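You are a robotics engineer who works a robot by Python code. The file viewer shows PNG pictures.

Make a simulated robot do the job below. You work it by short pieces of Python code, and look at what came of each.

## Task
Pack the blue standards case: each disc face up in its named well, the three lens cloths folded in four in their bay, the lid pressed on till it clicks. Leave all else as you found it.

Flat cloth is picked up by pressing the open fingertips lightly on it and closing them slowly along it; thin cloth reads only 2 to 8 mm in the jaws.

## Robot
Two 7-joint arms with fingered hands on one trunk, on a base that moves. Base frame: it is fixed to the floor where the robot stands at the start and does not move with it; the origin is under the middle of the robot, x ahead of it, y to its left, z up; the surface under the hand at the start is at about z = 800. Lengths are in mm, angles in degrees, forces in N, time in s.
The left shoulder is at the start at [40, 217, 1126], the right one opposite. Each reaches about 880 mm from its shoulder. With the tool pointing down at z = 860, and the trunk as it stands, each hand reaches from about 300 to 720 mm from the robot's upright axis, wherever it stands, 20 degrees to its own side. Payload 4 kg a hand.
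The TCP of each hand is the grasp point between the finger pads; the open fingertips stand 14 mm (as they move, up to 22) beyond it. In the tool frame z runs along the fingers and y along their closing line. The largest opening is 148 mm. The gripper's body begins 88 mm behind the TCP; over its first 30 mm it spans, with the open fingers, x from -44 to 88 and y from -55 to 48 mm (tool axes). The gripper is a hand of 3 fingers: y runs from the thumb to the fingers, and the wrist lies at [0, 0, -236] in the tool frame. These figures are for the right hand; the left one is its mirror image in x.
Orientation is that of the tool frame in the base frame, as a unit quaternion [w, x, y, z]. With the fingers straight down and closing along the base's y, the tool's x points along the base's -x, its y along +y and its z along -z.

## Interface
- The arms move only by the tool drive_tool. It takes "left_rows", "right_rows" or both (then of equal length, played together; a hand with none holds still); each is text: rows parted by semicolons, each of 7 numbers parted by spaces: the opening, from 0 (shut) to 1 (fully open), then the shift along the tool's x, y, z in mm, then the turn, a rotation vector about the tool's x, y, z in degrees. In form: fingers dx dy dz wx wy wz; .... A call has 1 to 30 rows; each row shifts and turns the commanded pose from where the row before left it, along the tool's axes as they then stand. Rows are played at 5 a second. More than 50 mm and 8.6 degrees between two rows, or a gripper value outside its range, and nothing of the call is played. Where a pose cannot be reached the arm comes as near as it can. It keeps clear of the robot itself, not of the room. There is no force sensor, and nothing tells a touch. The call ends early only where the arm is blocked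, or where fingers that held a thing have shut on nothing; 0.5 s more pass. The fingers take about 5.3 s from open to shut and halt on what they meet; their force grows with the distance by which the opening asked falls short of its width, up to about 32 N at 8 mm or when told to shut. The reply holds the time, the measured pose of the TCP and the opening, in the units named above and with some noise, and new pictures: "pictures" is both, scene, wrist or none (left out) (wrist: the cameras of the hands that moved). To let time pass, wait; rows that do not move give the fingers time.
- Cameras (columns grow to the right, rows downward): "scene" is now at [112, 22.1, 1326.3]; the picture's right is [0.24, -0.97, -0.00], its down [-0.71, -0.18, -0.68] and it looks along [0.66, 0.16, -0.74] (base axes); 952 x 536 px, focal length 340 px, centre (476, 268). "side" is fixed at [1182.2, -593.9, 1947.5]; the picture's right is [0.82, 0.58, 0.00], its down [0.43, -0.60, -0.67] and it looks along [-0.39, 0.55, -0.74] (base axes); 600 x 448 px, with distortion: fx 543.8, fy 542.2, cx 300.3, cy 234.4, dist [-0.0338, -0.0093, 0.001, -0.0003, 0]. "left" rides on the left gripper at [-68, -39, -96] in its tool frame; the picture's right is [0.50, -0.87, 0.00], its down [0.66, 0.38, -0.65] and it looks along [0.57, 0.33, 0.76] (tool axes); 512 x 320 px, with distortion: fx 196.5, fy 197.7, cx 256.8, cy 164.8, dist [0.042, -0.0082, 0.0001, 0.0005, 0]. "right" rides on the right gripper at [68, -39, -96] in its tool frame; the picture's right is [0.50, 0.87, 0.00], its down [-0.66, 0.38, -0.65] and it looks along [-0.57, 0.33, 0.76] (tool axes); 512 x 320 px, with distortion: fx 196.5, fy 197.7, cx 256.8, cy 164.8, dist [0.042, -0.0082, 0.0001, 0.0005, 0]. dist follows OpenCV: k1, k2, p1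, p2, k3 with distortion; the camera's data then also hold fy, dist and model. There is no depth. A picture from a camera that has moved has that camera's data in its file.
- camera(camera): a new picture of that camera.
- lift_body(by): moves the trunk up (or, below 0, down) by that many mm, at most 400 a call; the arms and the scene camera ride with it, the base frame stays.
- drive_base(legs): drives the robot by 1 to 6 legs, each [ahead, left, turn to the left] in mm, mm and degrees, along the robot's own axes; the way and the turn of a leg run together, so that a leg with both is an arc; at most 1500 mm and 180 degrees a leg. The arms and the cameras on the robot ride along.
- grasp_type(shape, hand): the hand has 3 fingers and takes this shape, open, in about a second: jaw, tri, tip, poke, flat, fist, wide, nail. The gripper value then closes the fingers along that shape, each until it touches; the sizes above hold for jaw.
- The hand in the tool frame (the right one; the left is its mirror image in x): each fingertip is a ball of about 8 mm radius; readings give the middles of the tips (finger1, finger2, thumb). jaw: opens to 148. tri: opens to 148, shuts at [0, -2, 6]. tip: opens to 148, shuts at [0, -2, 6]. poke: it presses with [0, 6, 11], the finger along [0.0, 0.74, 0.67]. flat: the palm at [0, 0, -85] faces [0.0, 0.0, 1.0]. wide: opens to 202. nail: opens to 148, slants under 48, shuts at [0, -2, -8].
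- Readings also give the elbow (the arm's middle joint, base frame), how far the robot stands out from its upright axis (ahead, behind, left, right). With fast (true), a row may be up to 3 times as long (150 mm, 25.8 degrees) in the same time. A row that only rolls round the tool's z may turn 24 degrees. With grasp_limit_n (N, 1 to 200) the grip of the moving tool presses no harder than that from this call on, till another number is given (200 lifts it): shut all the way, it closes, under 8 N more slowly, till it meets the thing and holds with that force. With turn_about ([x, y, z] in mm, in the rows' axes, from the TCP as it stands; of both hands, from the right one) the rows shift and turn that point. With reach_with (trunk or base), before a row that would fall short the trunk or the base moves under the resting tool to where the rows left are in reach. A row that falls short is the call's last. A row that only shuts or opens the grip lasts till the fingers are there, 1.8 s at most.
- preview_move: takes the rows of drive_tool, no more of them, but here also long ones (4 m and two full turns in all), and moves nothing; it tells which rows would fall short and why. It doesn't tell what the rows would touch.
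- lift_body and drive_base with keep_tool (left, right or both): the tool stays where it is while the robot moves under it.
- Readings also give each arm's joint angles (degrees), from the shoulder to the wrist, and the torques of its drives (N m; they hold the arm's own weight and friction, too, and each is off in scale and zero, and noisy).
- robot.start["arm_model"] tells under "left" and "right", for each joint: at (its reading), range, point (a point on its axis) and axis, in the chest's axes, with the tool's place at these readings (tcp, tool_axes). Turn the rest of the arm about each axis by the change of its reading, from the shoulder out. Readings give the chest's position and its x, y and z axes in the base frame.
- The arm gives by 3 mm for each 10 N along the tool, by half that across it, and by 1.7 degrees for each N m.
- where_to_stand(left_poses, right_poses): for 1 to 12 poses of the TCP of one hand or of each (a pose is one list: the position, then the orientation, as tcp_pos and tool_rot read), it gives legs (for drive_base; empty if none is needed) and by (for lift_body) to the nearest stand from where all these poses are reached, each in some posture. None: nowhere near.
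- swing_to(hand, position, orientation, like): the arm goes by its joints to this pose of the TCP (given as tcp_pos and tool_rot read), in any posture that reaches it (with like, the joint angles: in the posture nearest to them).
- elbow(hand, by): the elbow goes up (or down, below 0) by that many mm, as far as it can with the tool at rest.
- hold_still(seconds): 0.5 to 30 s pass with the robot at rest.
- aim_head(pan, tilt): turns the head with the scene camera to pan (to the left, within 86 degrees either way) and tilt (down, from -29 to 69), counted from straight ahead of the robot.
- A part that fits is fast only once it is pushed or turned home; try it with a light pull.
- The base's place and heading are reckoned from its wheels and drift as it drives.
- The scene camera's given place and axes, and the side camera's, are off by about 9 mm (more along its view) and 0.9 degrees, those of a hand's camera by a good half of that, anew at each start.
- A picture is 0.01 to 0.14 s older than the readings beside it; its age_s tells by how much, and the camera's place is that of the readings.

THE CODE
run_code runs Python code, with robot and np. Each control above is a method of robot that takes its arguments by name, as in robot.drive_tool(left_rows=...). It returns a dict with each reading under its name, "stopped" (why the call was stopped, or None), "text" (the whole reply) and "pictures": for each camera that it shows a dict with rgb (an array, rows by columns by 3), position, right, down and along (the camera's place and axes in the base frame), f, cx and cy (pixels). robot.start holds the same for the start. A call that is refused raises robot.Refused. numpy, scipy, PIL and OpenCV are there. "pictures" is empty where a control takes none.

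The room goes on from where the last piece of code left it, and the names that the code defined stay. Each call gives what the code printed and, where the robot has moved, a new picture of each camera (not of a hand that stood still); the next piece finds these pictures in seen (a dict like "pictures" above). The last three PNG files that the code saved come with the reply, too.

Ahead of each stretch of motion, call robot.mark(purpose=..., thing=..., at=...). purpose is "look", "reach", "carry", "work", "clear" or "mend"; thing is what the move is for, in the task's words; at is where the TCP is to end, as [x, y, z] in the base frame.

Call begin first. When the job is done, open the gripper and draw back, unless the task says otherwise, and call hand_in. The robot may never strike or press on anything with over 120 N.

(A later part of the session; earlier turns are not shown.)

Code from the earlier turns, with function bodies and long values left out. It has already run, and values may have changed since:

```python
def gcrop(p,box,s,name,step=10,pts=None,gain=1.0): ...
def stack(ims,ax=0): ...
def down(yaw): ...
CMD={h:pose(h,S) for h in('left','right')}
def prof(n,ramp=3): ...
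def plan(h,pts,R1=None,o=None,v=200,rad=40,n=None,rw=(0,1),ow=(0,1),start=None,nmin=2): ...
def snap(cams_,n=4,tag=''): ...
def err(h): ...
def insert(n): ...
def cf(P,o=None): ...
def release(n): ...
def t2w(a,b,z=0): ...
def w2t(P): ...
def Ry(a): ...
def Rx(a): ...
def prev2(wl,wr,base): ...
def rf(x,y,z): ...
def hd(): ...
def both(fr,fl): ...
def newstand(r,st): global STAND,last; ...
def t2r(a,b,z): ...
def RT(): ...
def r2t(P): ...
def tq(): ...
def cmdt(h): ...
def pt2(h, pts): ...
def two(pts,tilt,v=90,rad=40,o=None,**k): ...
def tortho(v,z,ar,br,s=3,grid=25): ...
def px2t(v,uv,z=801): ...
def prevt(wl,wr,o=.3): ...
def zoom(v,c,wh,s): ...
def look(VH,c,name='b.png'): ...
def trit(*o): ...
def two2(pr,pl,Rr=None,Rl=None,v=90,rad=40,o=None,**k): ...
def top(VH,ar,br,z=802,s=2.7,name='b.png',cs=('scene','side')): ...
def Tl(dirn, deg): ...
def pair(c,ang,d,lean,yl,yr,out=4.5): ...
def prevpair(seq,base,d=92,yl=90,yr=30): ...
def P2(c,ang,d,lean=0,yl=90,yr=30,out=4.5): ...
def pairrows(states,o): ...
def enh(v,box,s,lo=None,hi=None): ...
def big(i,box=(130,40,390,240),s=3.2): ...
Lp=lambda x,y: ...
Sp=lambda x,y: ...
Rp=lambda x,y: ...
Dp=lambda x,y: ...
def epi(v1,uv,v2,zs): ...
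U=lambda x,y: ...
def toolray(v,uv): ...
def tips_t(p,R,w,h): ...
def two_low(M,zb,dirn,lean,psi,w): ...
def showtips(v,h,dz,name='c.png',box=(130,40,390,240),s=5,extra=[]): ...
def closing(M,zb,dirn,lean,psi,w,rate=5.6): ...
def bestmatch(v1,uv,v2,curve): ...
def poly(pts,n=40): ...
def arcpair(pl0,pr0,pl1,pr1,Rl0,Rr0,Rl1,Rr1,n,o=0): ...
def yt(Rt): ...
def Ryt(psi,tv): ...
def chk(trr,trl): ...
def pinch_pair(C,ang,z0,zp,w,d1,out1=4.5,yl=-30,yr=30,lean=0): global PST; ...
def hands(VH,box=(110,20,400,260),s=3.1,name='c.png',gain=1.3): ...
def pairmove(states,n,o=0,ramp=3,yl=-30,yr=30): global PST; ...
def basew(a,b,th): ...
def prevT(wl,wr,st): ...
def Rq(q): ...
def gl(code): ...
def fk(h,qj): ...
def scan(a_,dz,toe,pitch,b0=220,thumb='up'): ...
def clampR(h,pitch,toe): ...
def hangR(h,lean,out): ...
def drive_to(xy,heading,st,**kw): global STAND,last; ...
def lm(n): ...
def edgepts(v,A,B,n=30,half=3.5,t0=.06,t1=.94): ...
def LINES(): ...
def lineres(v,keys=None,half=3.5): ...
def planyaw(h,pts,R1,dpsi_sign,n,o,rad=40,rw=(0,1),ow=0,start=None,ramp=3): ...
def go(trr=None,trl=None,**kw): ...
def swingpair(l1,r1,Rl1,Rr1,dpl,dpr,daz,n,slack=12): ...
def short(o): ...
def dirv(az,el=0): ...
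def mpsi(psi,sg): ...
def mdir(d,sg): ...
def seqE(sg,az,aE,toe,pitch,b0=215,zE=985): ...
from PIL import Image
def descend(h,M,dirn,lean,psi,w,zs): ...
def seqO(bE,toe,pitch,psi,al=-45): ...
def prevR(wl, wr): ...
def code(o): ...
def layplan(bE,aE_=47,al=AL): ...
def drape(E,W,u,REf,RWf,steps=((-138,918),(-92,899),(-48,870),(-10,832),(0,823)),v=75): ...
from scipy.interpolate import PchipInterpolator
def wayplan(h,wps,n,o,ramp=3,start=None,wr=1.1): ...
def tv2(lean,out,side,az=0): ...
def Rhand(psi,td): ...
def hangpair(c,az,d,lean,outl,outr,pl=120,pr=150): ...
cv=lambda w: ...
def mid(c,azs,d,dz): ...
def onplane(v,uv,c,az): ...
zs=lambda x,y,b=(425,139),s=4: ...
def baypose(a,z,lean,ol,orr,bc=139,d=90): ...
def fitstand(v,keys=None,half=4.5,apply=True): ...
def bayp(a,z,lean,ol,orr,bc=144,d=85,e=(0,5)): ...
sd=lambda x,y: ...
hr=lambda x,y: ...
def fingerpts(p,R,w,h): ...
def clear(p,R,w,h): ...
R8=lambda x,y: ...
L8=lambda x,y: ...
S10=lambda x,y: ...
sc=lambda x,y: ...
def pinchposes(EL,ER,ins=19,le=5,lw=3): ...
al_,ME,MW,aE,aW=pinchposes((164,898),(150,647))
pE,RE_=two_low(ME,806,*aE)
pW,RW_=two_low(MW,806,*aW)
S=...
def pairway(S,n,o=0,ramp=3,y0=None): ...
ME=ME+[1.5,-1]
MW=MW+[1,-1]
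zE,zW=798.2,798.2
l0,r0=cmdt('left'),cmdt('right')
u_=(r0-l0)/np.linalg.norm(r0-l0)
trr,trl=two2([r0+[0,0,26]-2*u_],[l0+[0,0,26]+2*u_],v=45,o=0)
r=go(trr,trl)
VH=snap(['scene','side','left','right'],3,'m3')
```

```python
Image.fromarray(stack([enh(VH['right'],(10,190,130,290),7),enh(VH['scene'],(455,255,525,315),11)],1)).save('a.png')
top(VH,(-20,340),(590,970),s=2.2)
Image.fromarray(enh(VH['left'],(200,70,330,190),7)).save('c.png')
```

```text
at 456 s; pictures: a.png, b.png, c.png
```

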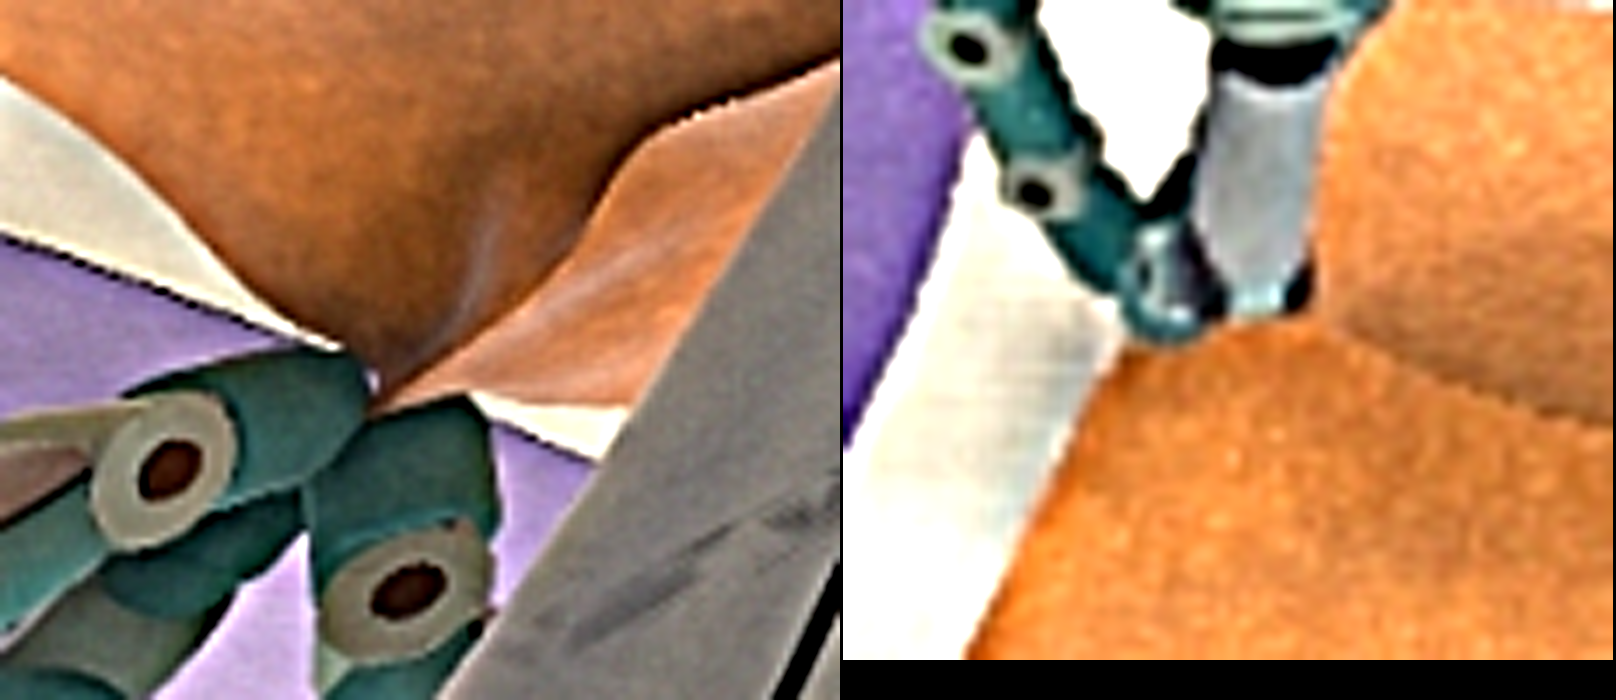

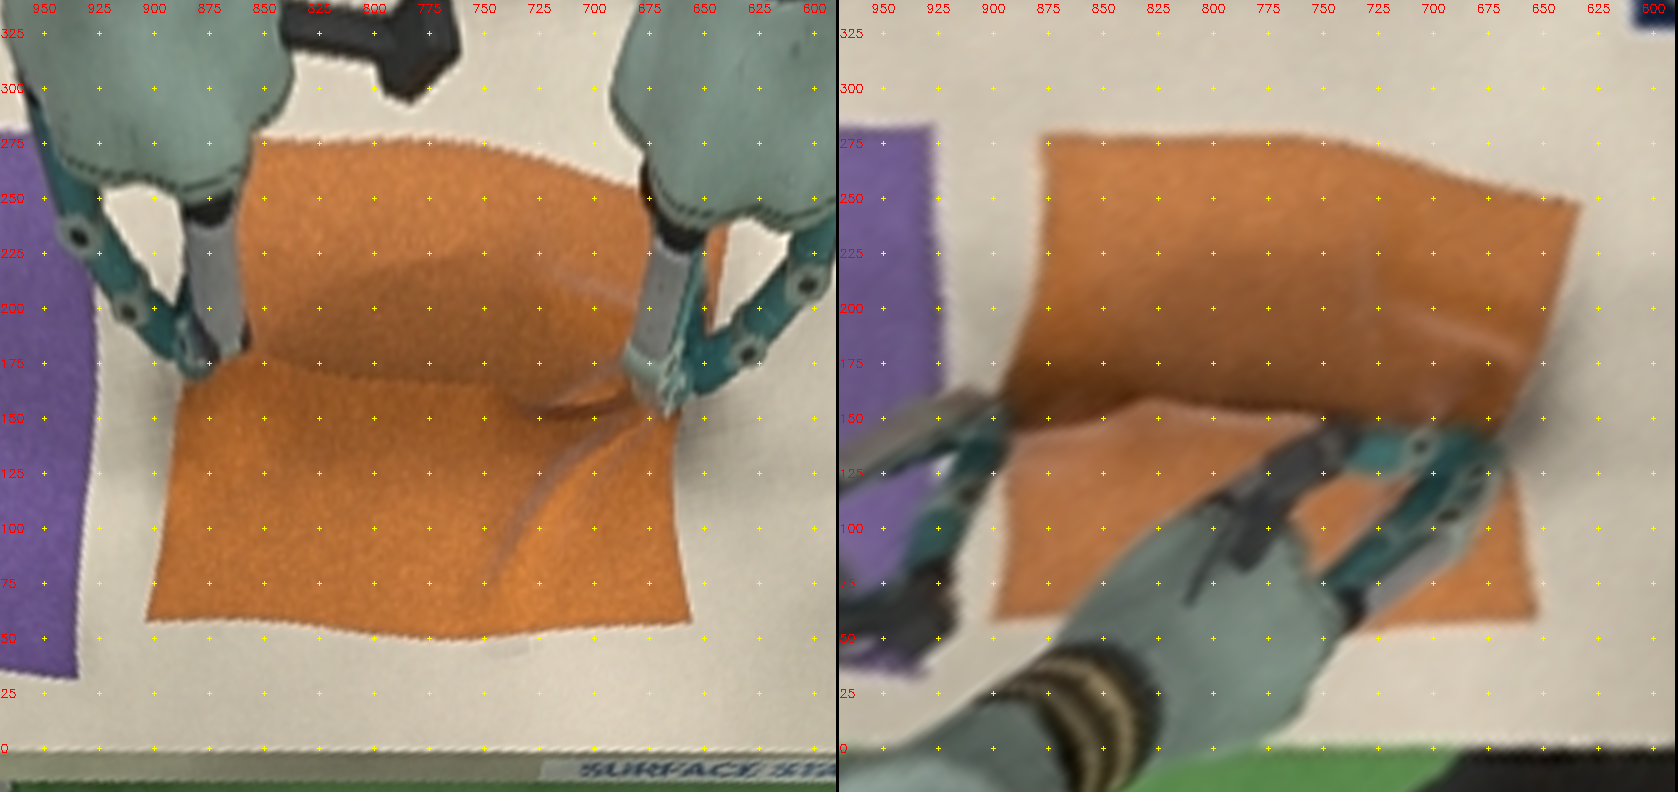

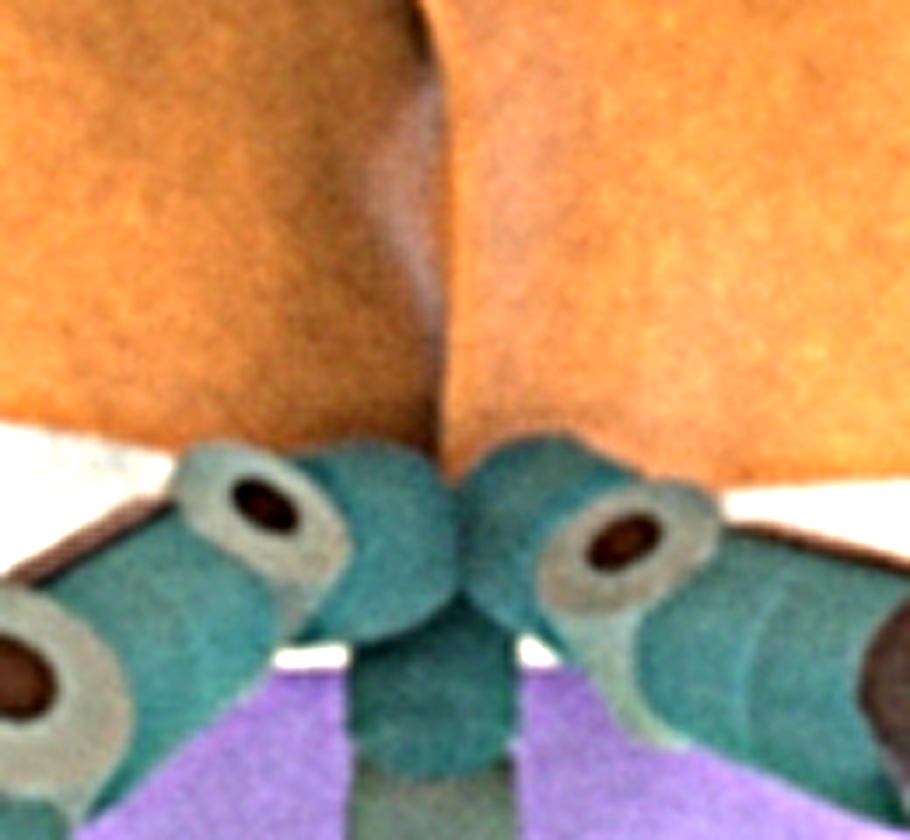

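```python
def jawpose(M,z,al,w,lean=4,dx=0):
    r_=8+.5*w; R=Tl(al,lean)@down(al); c=np.r_[M,0]+dirv(al+90)*.25*r_+dirv(al)*dx
    p=c-6*R[:,2]*[1,1,0]; p[2]=z; return p,R
robot.mark(purpose='mend',thing='orange lens cloth',at=list(np.round(t2w(163,866,814))))
l1=cmdt('left'); Rl0=CMD['left'][1]
trl=[(0,t2r(*(l1+[0,0,-dz])),Rl0) for dz in(6,13,17,18)]+[(32/148,t2r(*(l1+[0,0,-18])),Rl0)]*3
pj,Rj=jawpose((163,866),824,al_,32)
trl+=plan('left',[t2r(*pj)],RT()@Rj,o=32/148,start=trl[-1][1:],n=5)
chk(None,trl)
r=go(None,trl,fast=True)
VH=snap(['scene','side','left','right'],3,'m4')
print(err('left'))
top(VH,(-20,340),(590,970),s=2.2)
showtips(VH['left'],'left',7,box=(110,20,400,240),s=4.5)
```

```text
left max step 7.0 max turn 10.0 12
left t 459.1 tcp [616.4 603.  824. ] err [-0.   1.4  0. ] [-0.3  0.1 -0.1] w 32.2 tips [[-20.7, 11.8, 5.6], [20.4, 11.9, 6.2], [0.6, -23.9, 6.1]] q [100, 16, -118, 82, -102, 82, -145]
["left joints allow a turn about the tool's z of: [20.0, -340.0]"]
[-1.9  1.7  0.1]
tips [[177.5, 845.8, 817.1], [180.0, 886.8, 819.2], [143.1, 869.2, 818.1]]
at 459 s; pictures: scene, left, side, b.png, c.png
```

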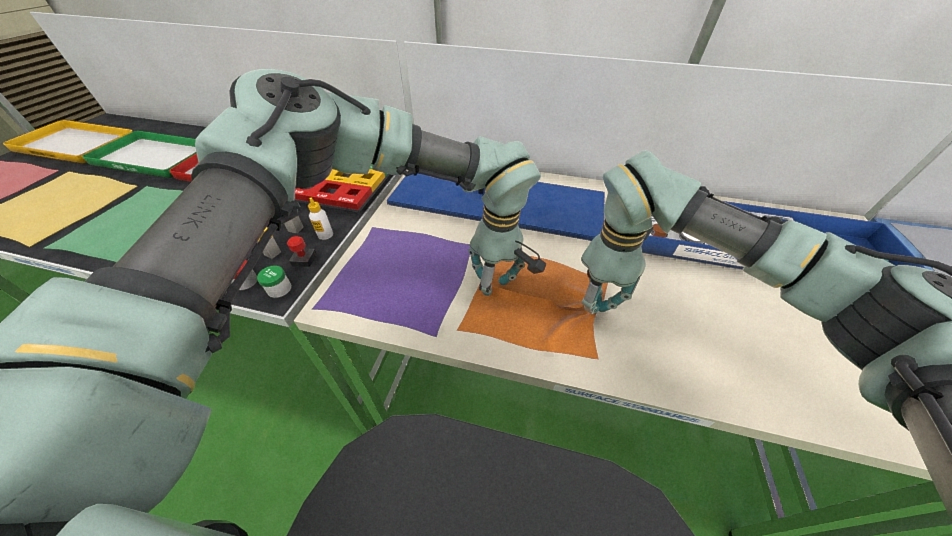

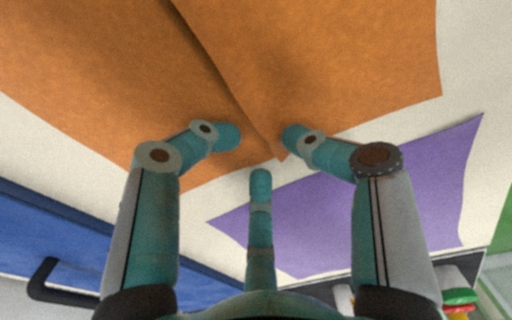

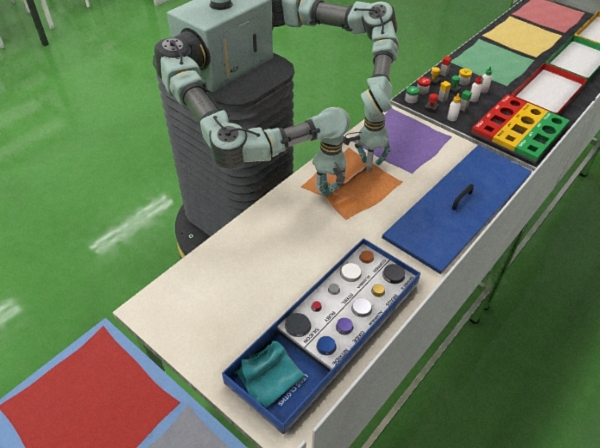

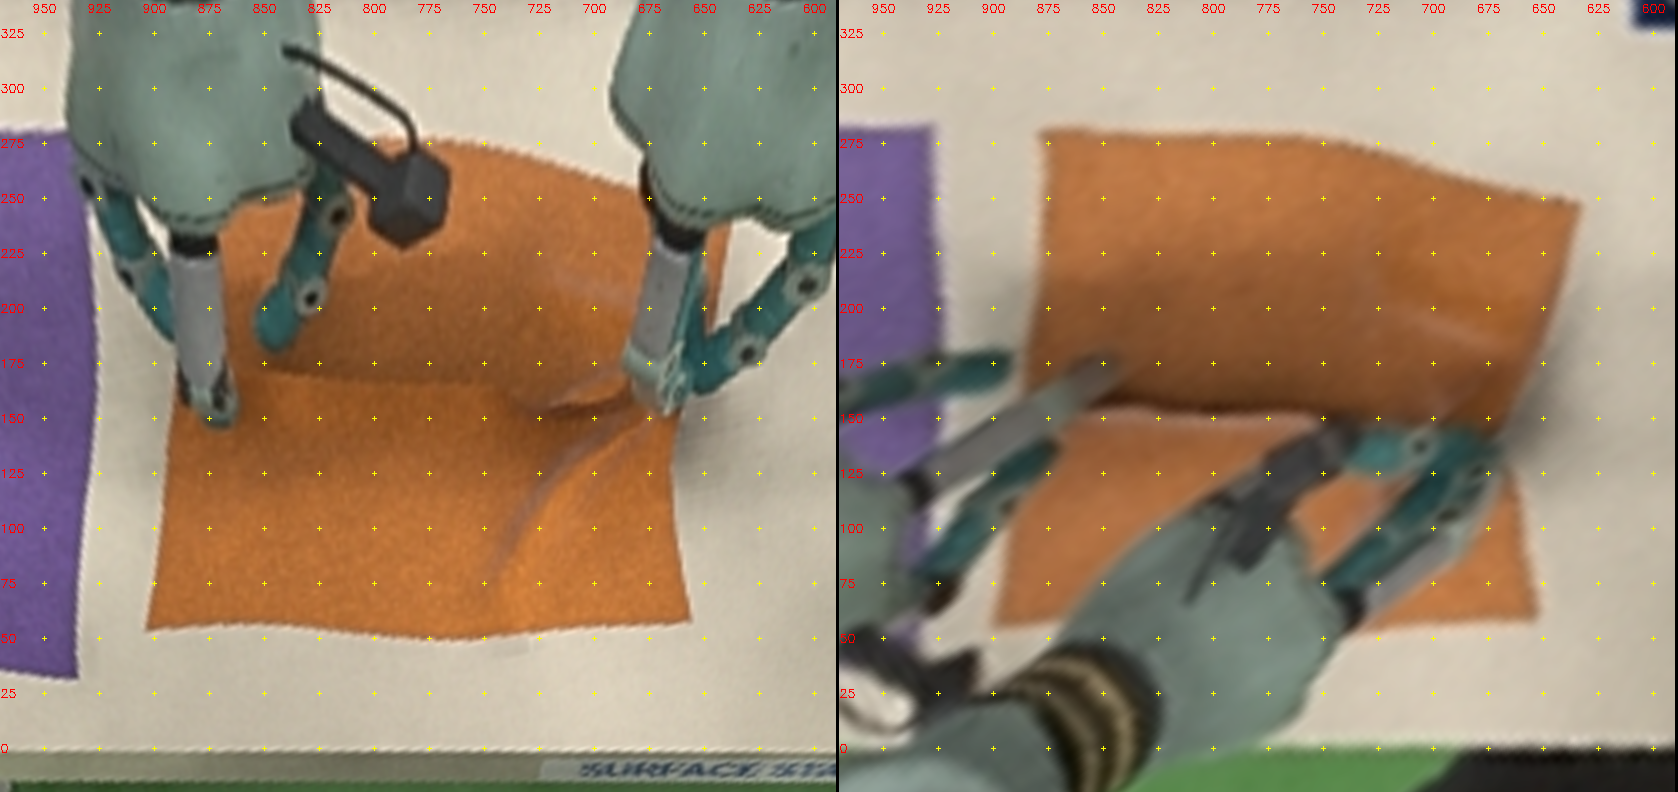

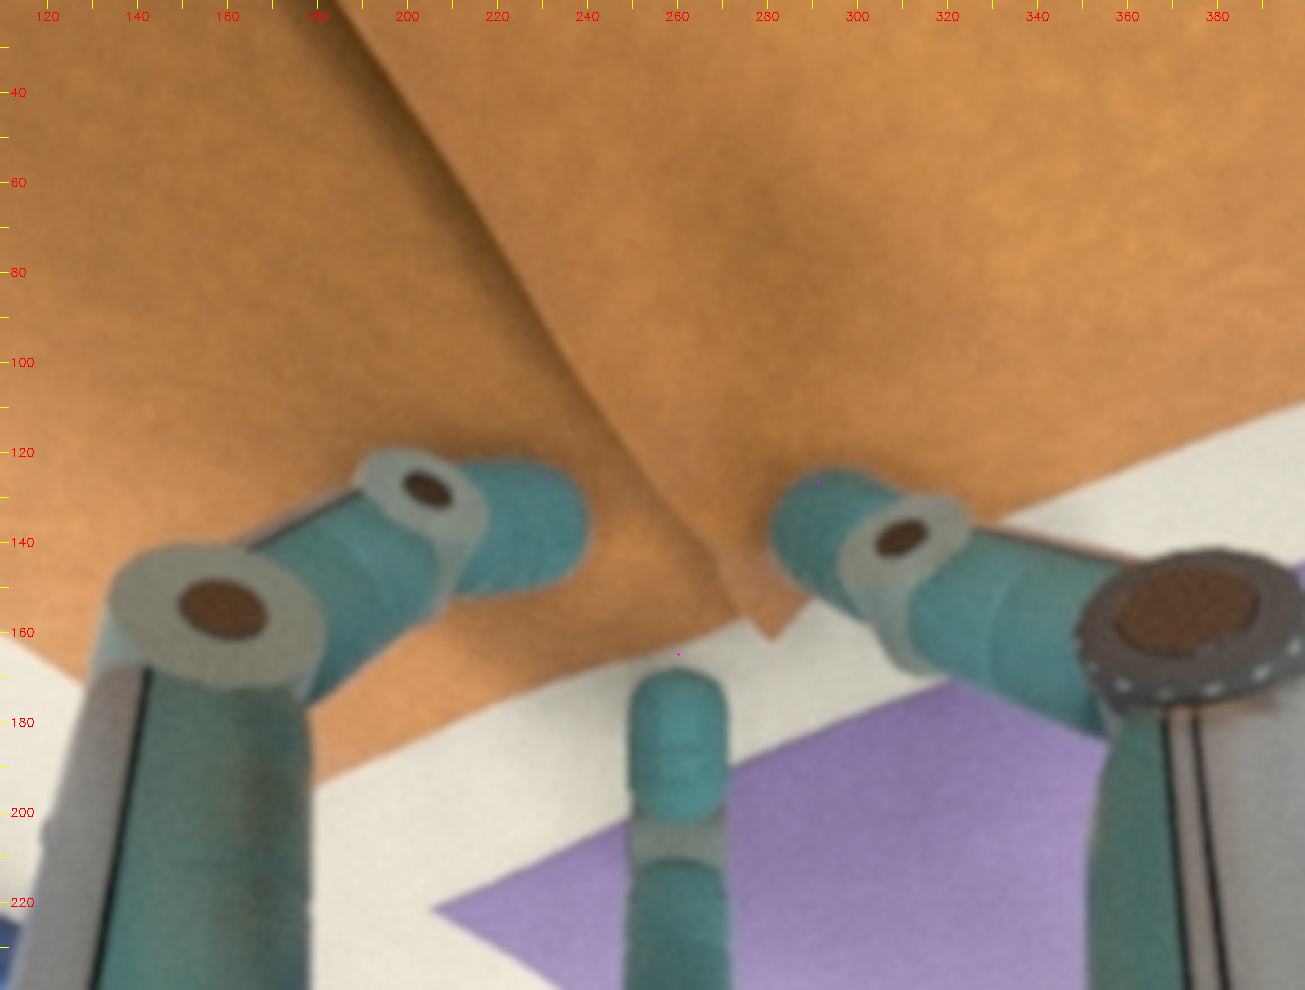

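```python
def jawclose(M,z,al,w,dx=4,lean=4):
    n=int(np.ceil(w/5.6)); out=[]
    for i in range(n+1):
        wi=max(w-5.6*(i+.5),0); p,R=jawpose(M,z+(0 if wi>0 else 0),al,wi,lean,dx*(1-wi/w)); out.append((0,t2r(*p),RT()@R))
    return out
Mj=(169.5,864.5)
robot.mark(purpose='mend',thing='orange lens cloth',at=list(np.round(t2w(*jawpose(Mj,814,al_,0)[0]))))
trl=[(40/148,t2r(*jawpose(Mj,z,al_,40)[0]),RT()@Rj) for z in(823,821,817,814.3,814.3)]+jawclose(Mj,814.0,al_,40)
r=go(None,trl,grasp_limit_n=14)
VH=snap(['scene','side','left','right'],3,'m5')
top(VH,(-20,340),(590,970),s=2.2)
hands(VH,box=(0,20,400,290),s=2.3)
```

```text
left t 463.9 tcp [619.3 597.  816.8] err [1.1 0.9 2.8] [-0.1 -0.3 -0.1] w 0.0 tips [[-6.0, 2.0, 6.0], [5.0, 3.1, 7.2], [-0.2, -6.5, 6.9]] q [98, 14, -118, 80, -103, 82, -145]
["left joints allow a turn about the tool's z of: [20.0, -340.0]"]
at 464 s; pictures: scene, left, side, b.png, c.png
```

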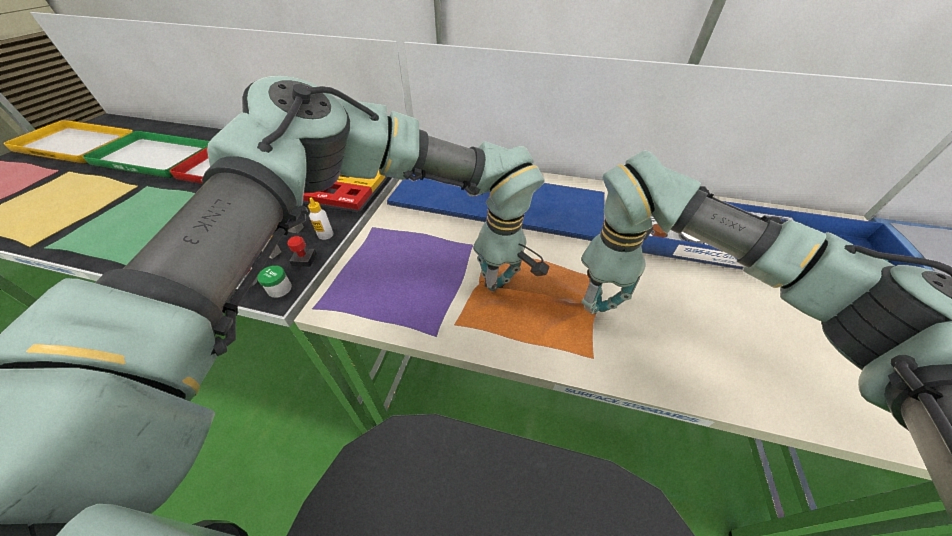

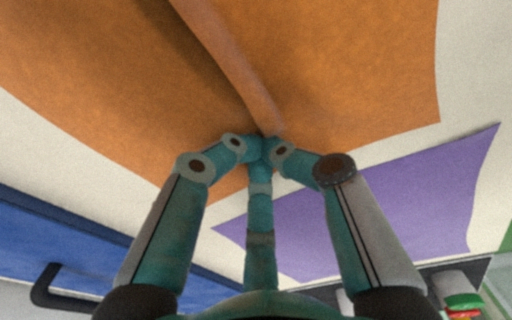

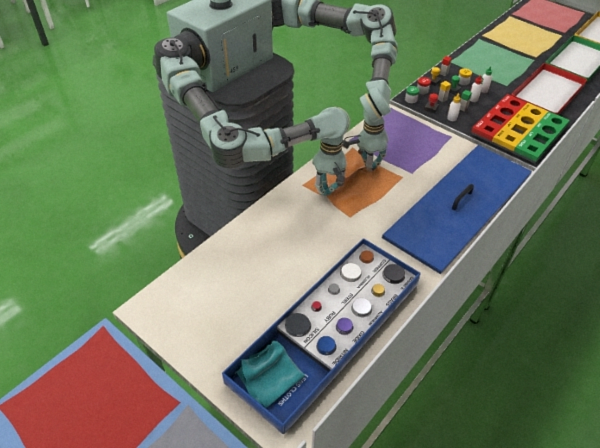

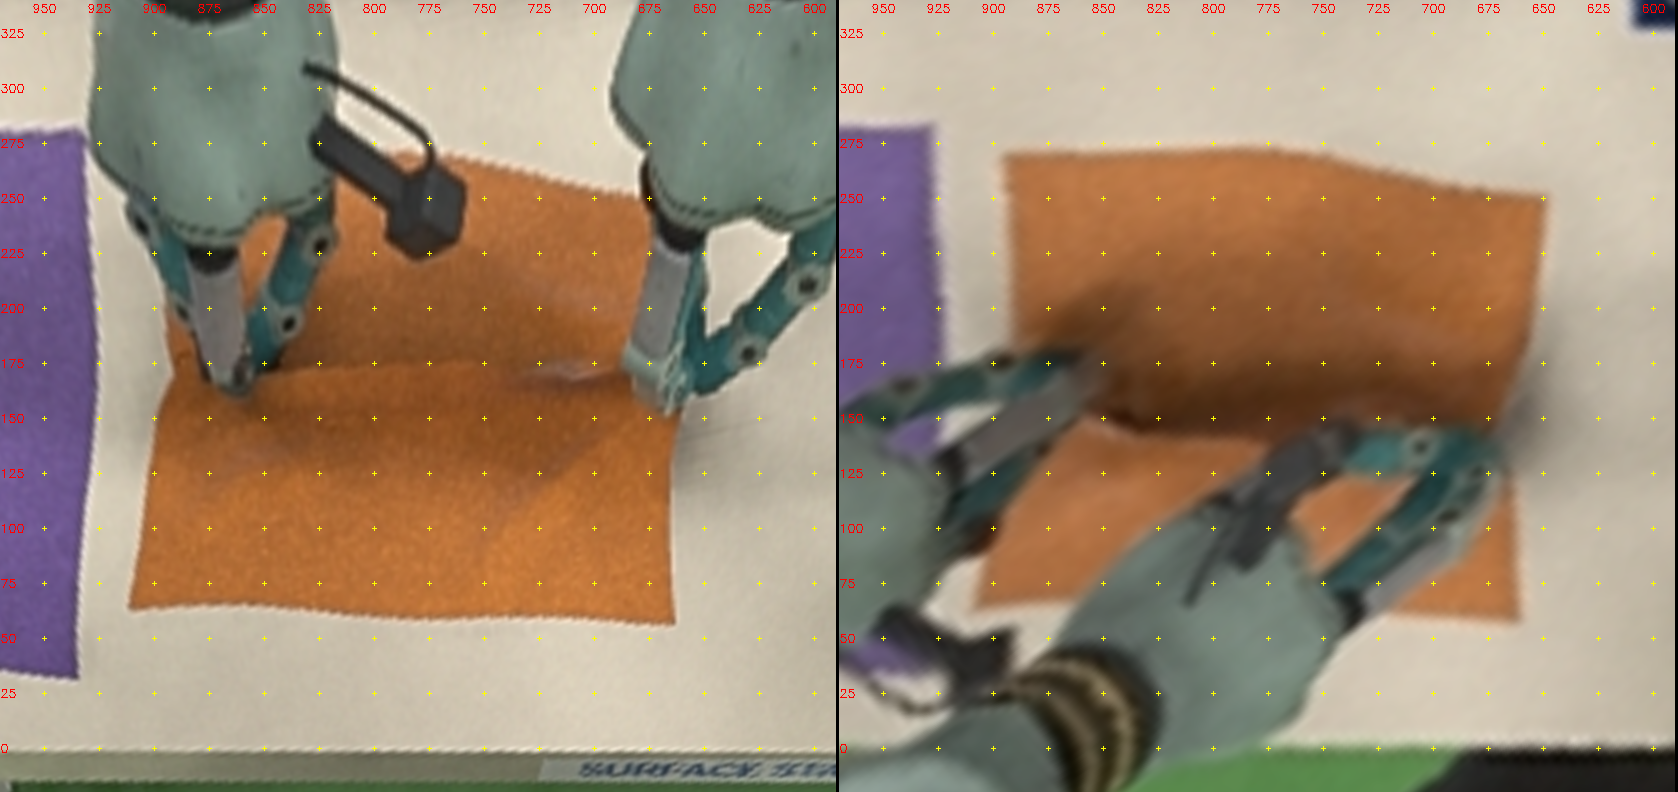

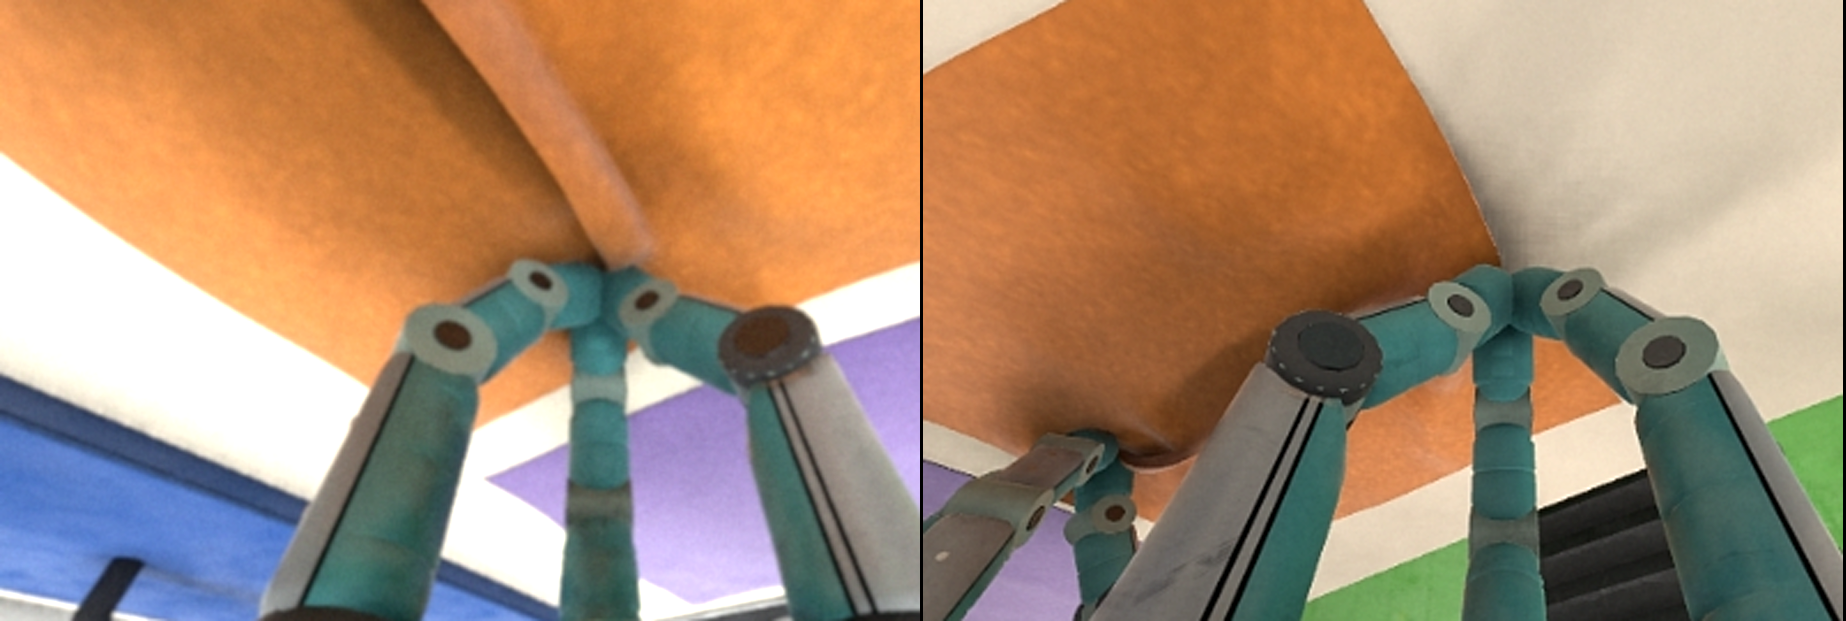

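```python
Image.fromarray(stack([enh(VH['right'],(40,185,160,285),7),enh(VH['scene'],(455,260,525,320),11)],1)).save('a.png')
Image.fromarray(stack([enh(VH['left'],(200,80,340,210),7),enh(VH['side'],(345,135,395,190),15)],1)).save('c.png')
```

```text
at 464 s; pictures: a.png, c.png
```

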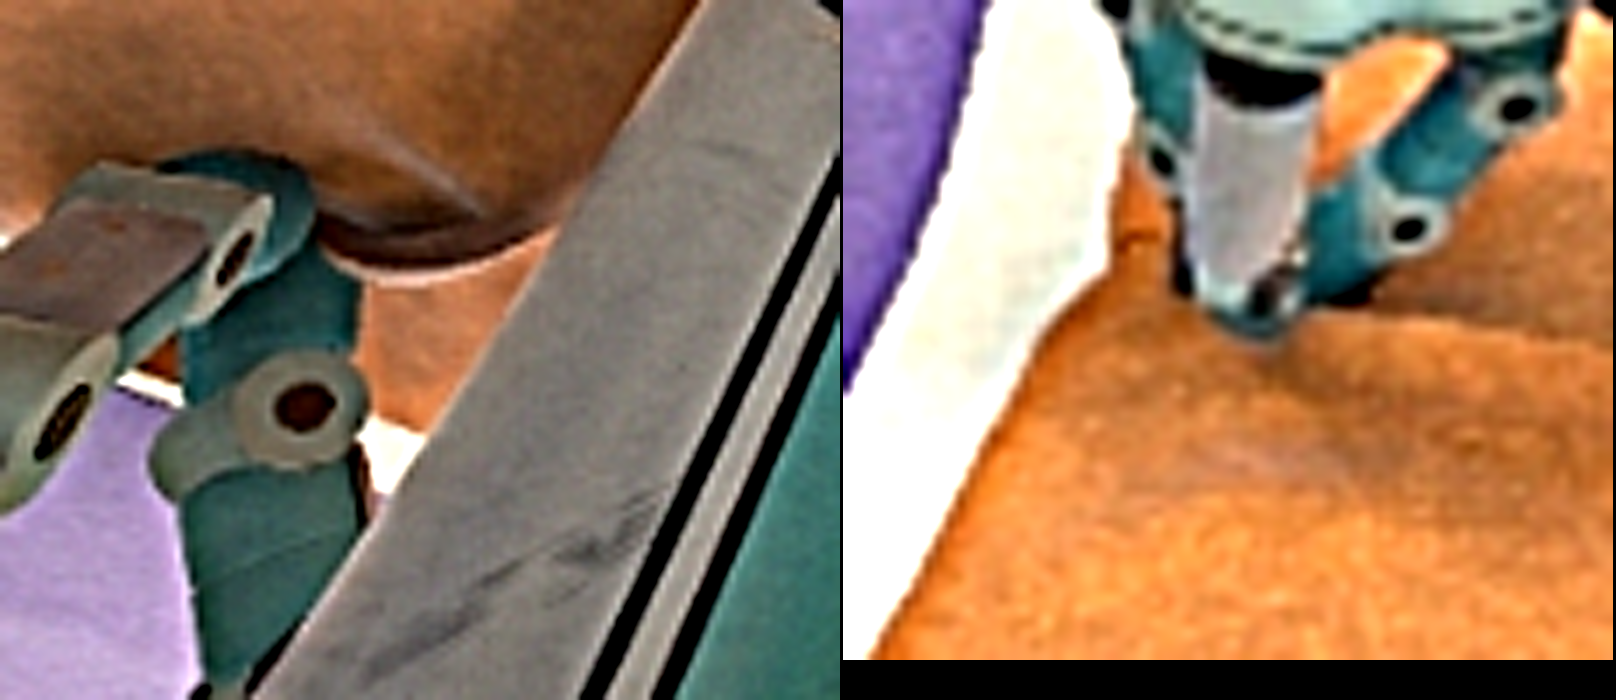

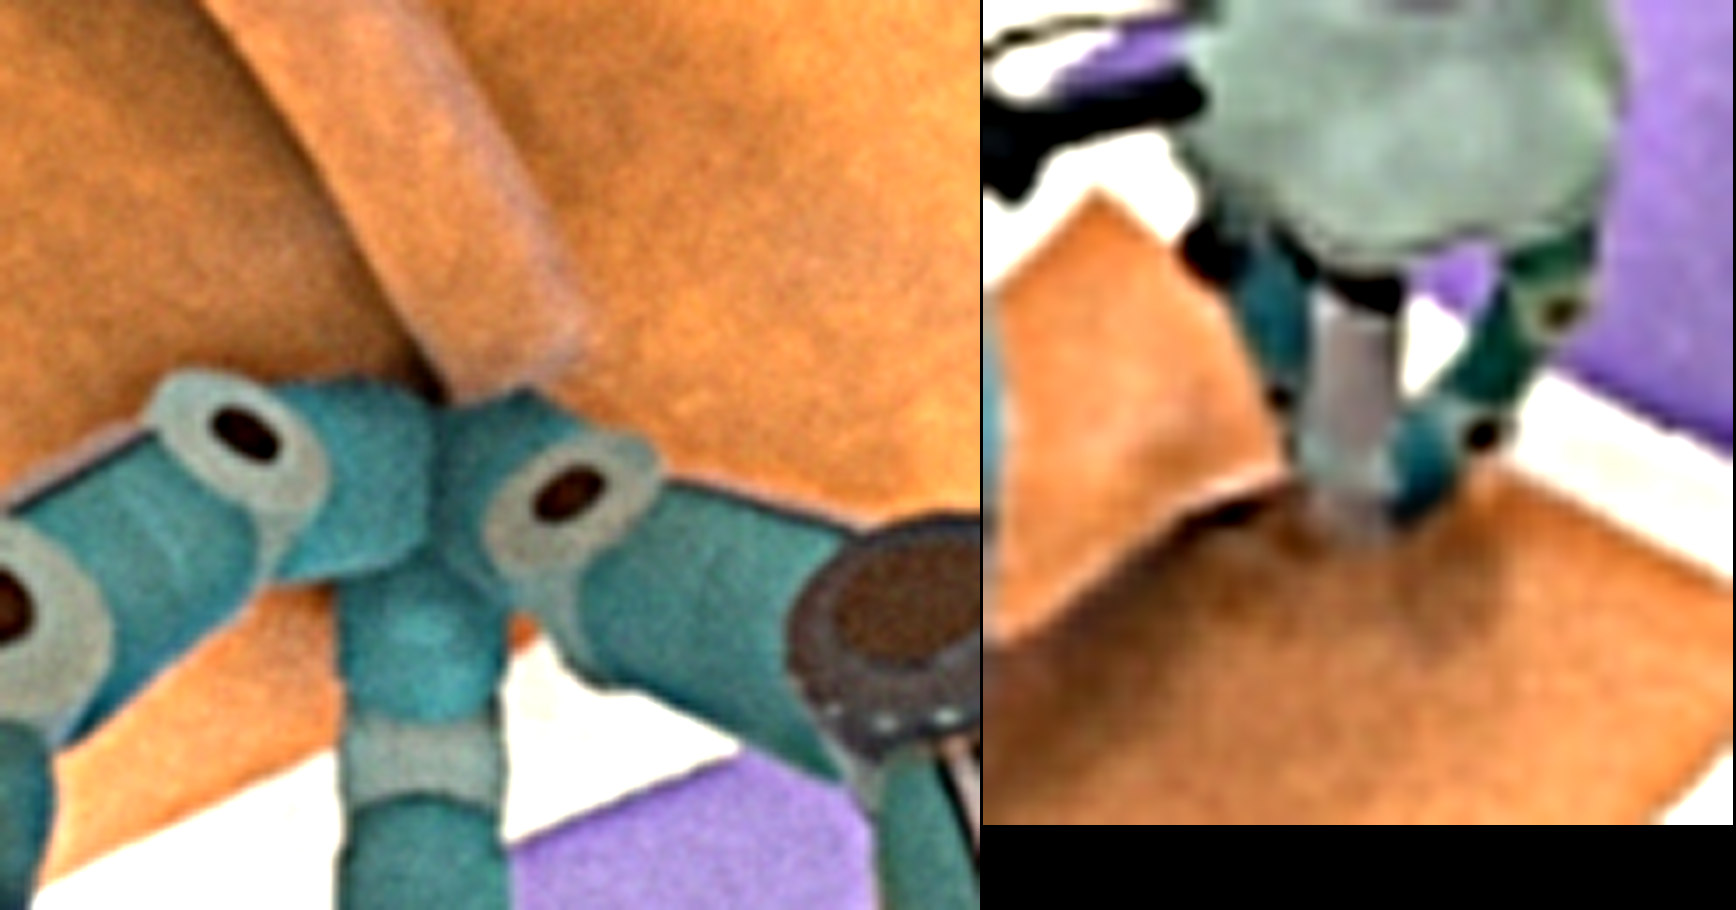

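```python
l0,r0=cmdt('left'),cmdt('right'); print(l0,r0,np.linalg.norm((l0-r0)[:2]))
robot.mark(purpose='work',thing='orange lens cloth',at=list(np.round(t2w(*(l0+[0,0,125])))))
trr,trl=two2([r0+[0,0,22]],[l0+[0,0,47]],v=55,o=0)
r=go(trr,trl)
VH=snap(['scene','side','left','right'],3,'m6')
hands(VH,box=(0,20,400,290),s=2.3); look(VH,(155,775,820))
```

```text
[171.3 860.  814. ] [152.  663.3 839.4] 197.62736526284183
right t 465.9 tcp [581.  402.7 861.4] err [ 0.   0.7 -0. ] [-0.   0.1  0.1] w 0.0 tips [[4.5, 4.7, 6.7], [-9.5, 5.2, 5.9], [-0.3, -3.6, 6.2]] q [82, 23, -81, 88, -140, 121, -5]
left t 465.9 tcp [618.4 596.2 860.7] err [ 0.2  0.1 -0.3] [-0.2 -0.1 -0.1] w 0.0 tips [[-7.7, 3.9, 6.0], [5.6, 4.2, 7.0], [-0.2, -7.1, 6.0]] q [103, 15, -117, 81, -100, 86, -147]
["left joints allow a turn about the tool's z of: [20.0, -350.0]", "right joints allow a turn about the tool's z of: [190.0, -180.0]"]
scene box (411, 194) s 4
side box (275, 95) s 5
at 466 s; pictures: scene, right, left, side, c.png, b.png
```

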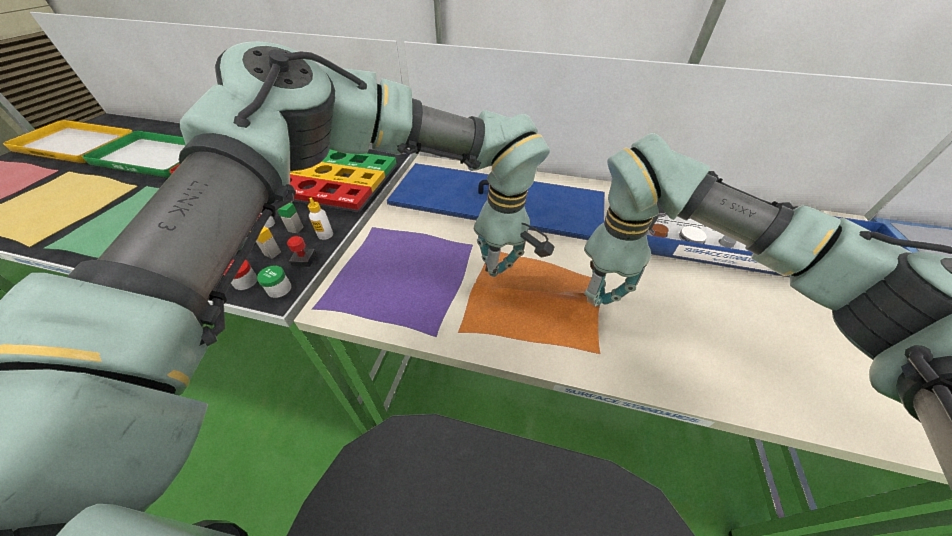

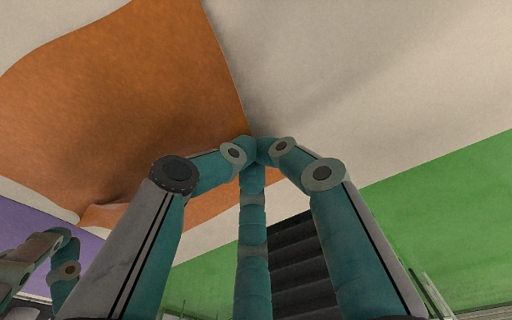

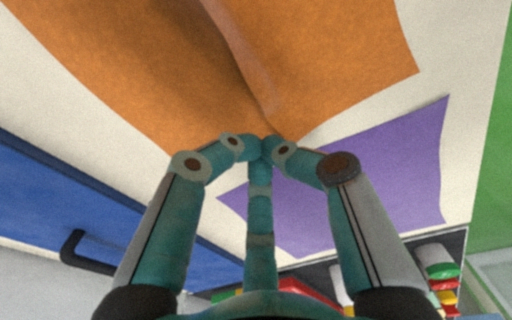

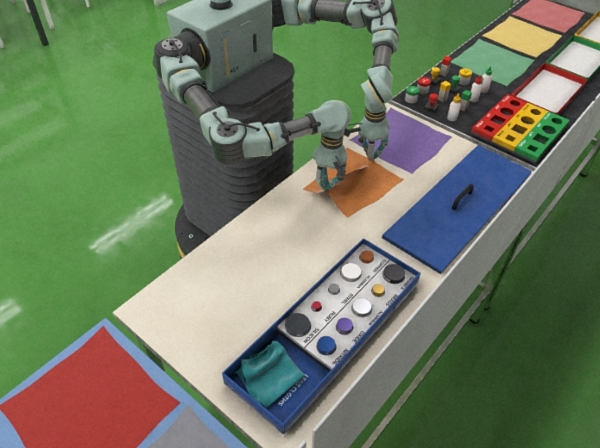

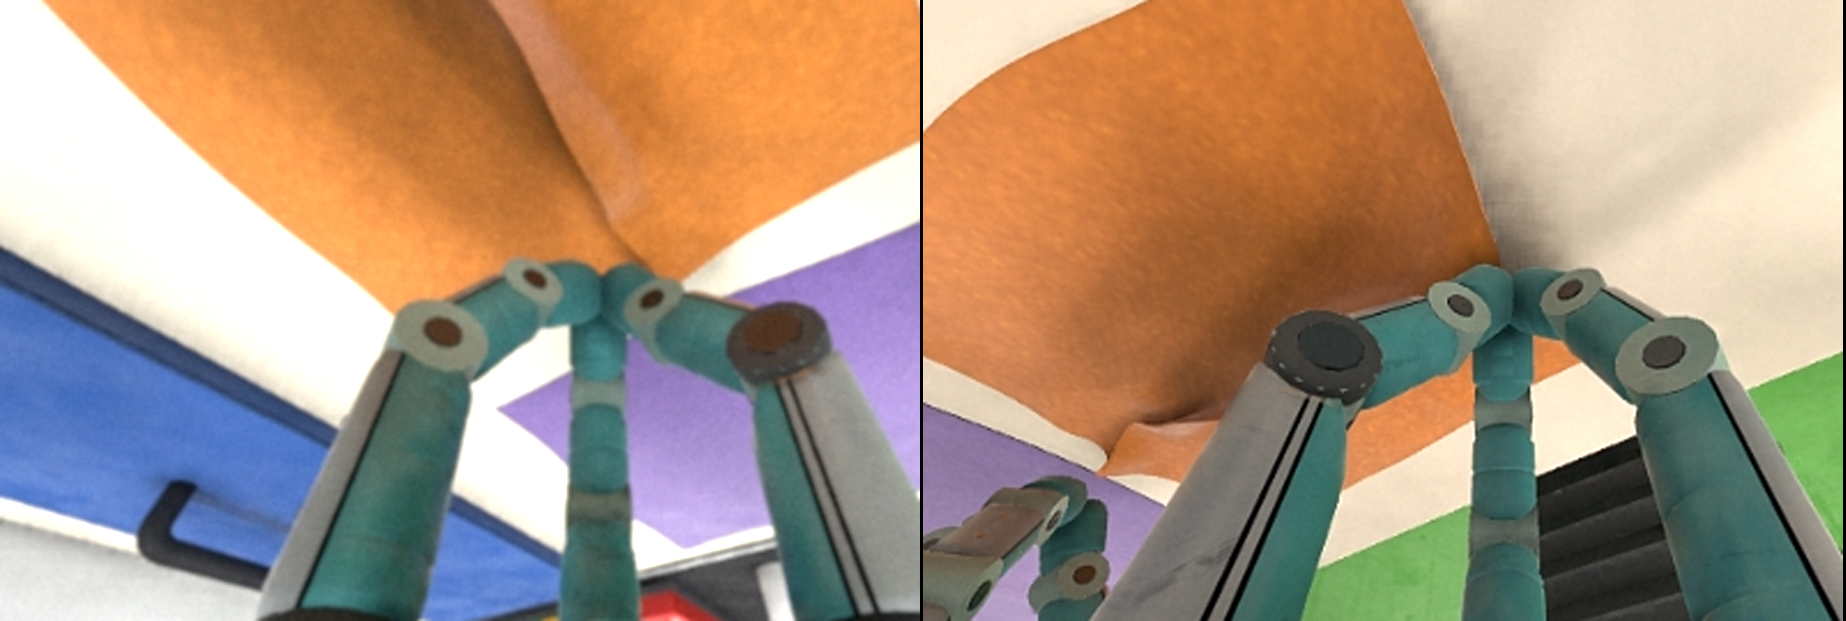

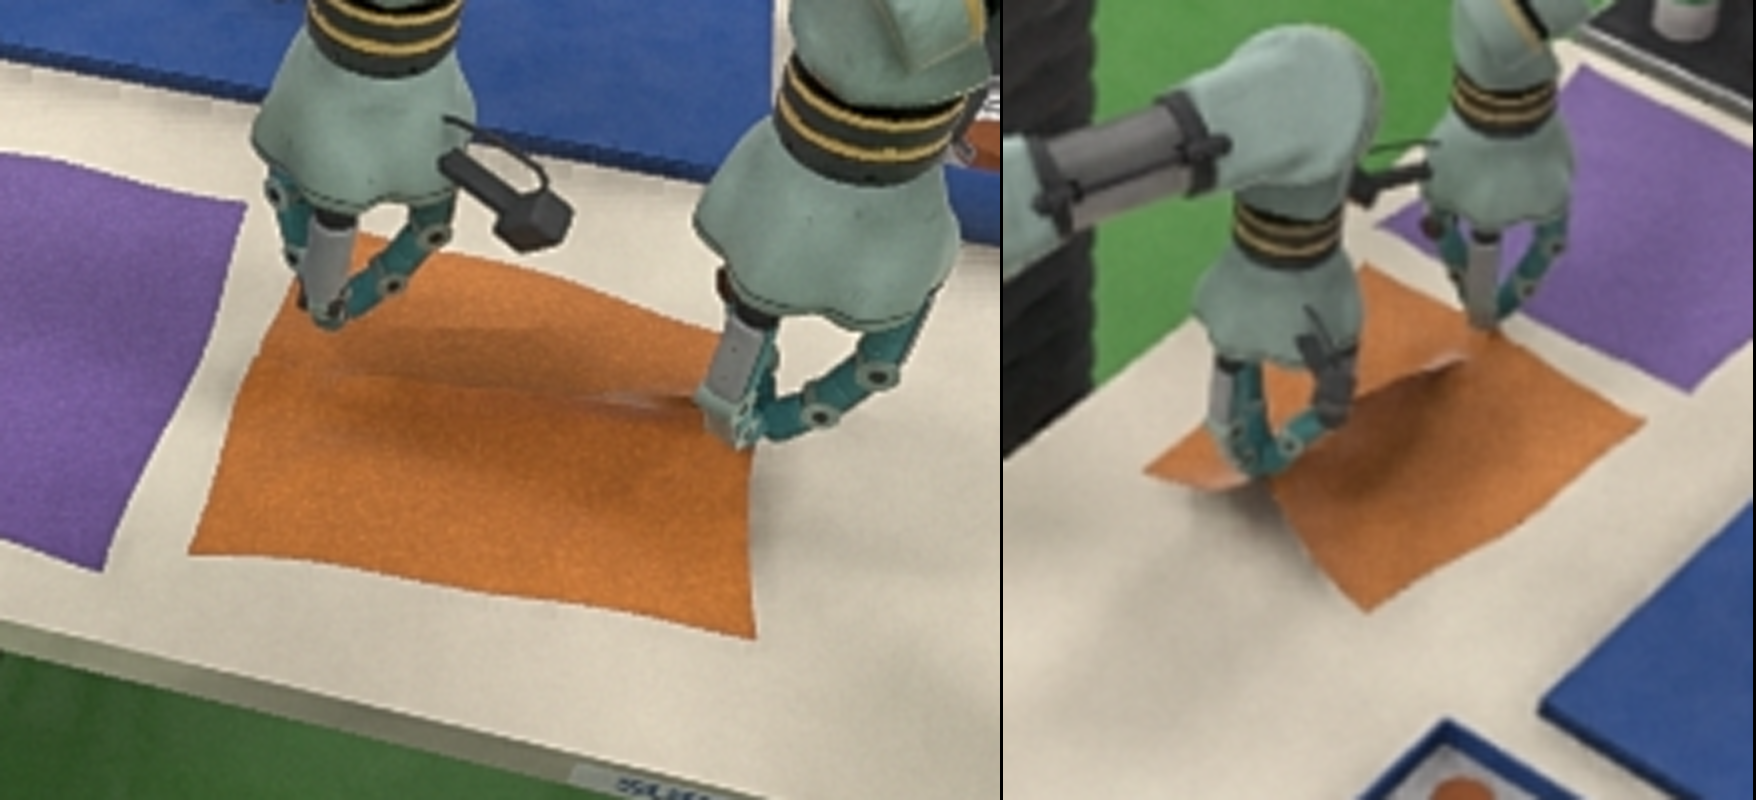

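```python
top(VH,(20,320),(720,960),s=3.2,cs=('scene','side'),name='b.png')
top(VH,(20,320),(720,960),s=3.2,cs=('left','right'),name='c.png')
gcrop(VH['right'],(40,170,160,260),9,'a.png',gain=1.3)
```

```text
at 466 s; pictures: b.png, c.png, a.png
```

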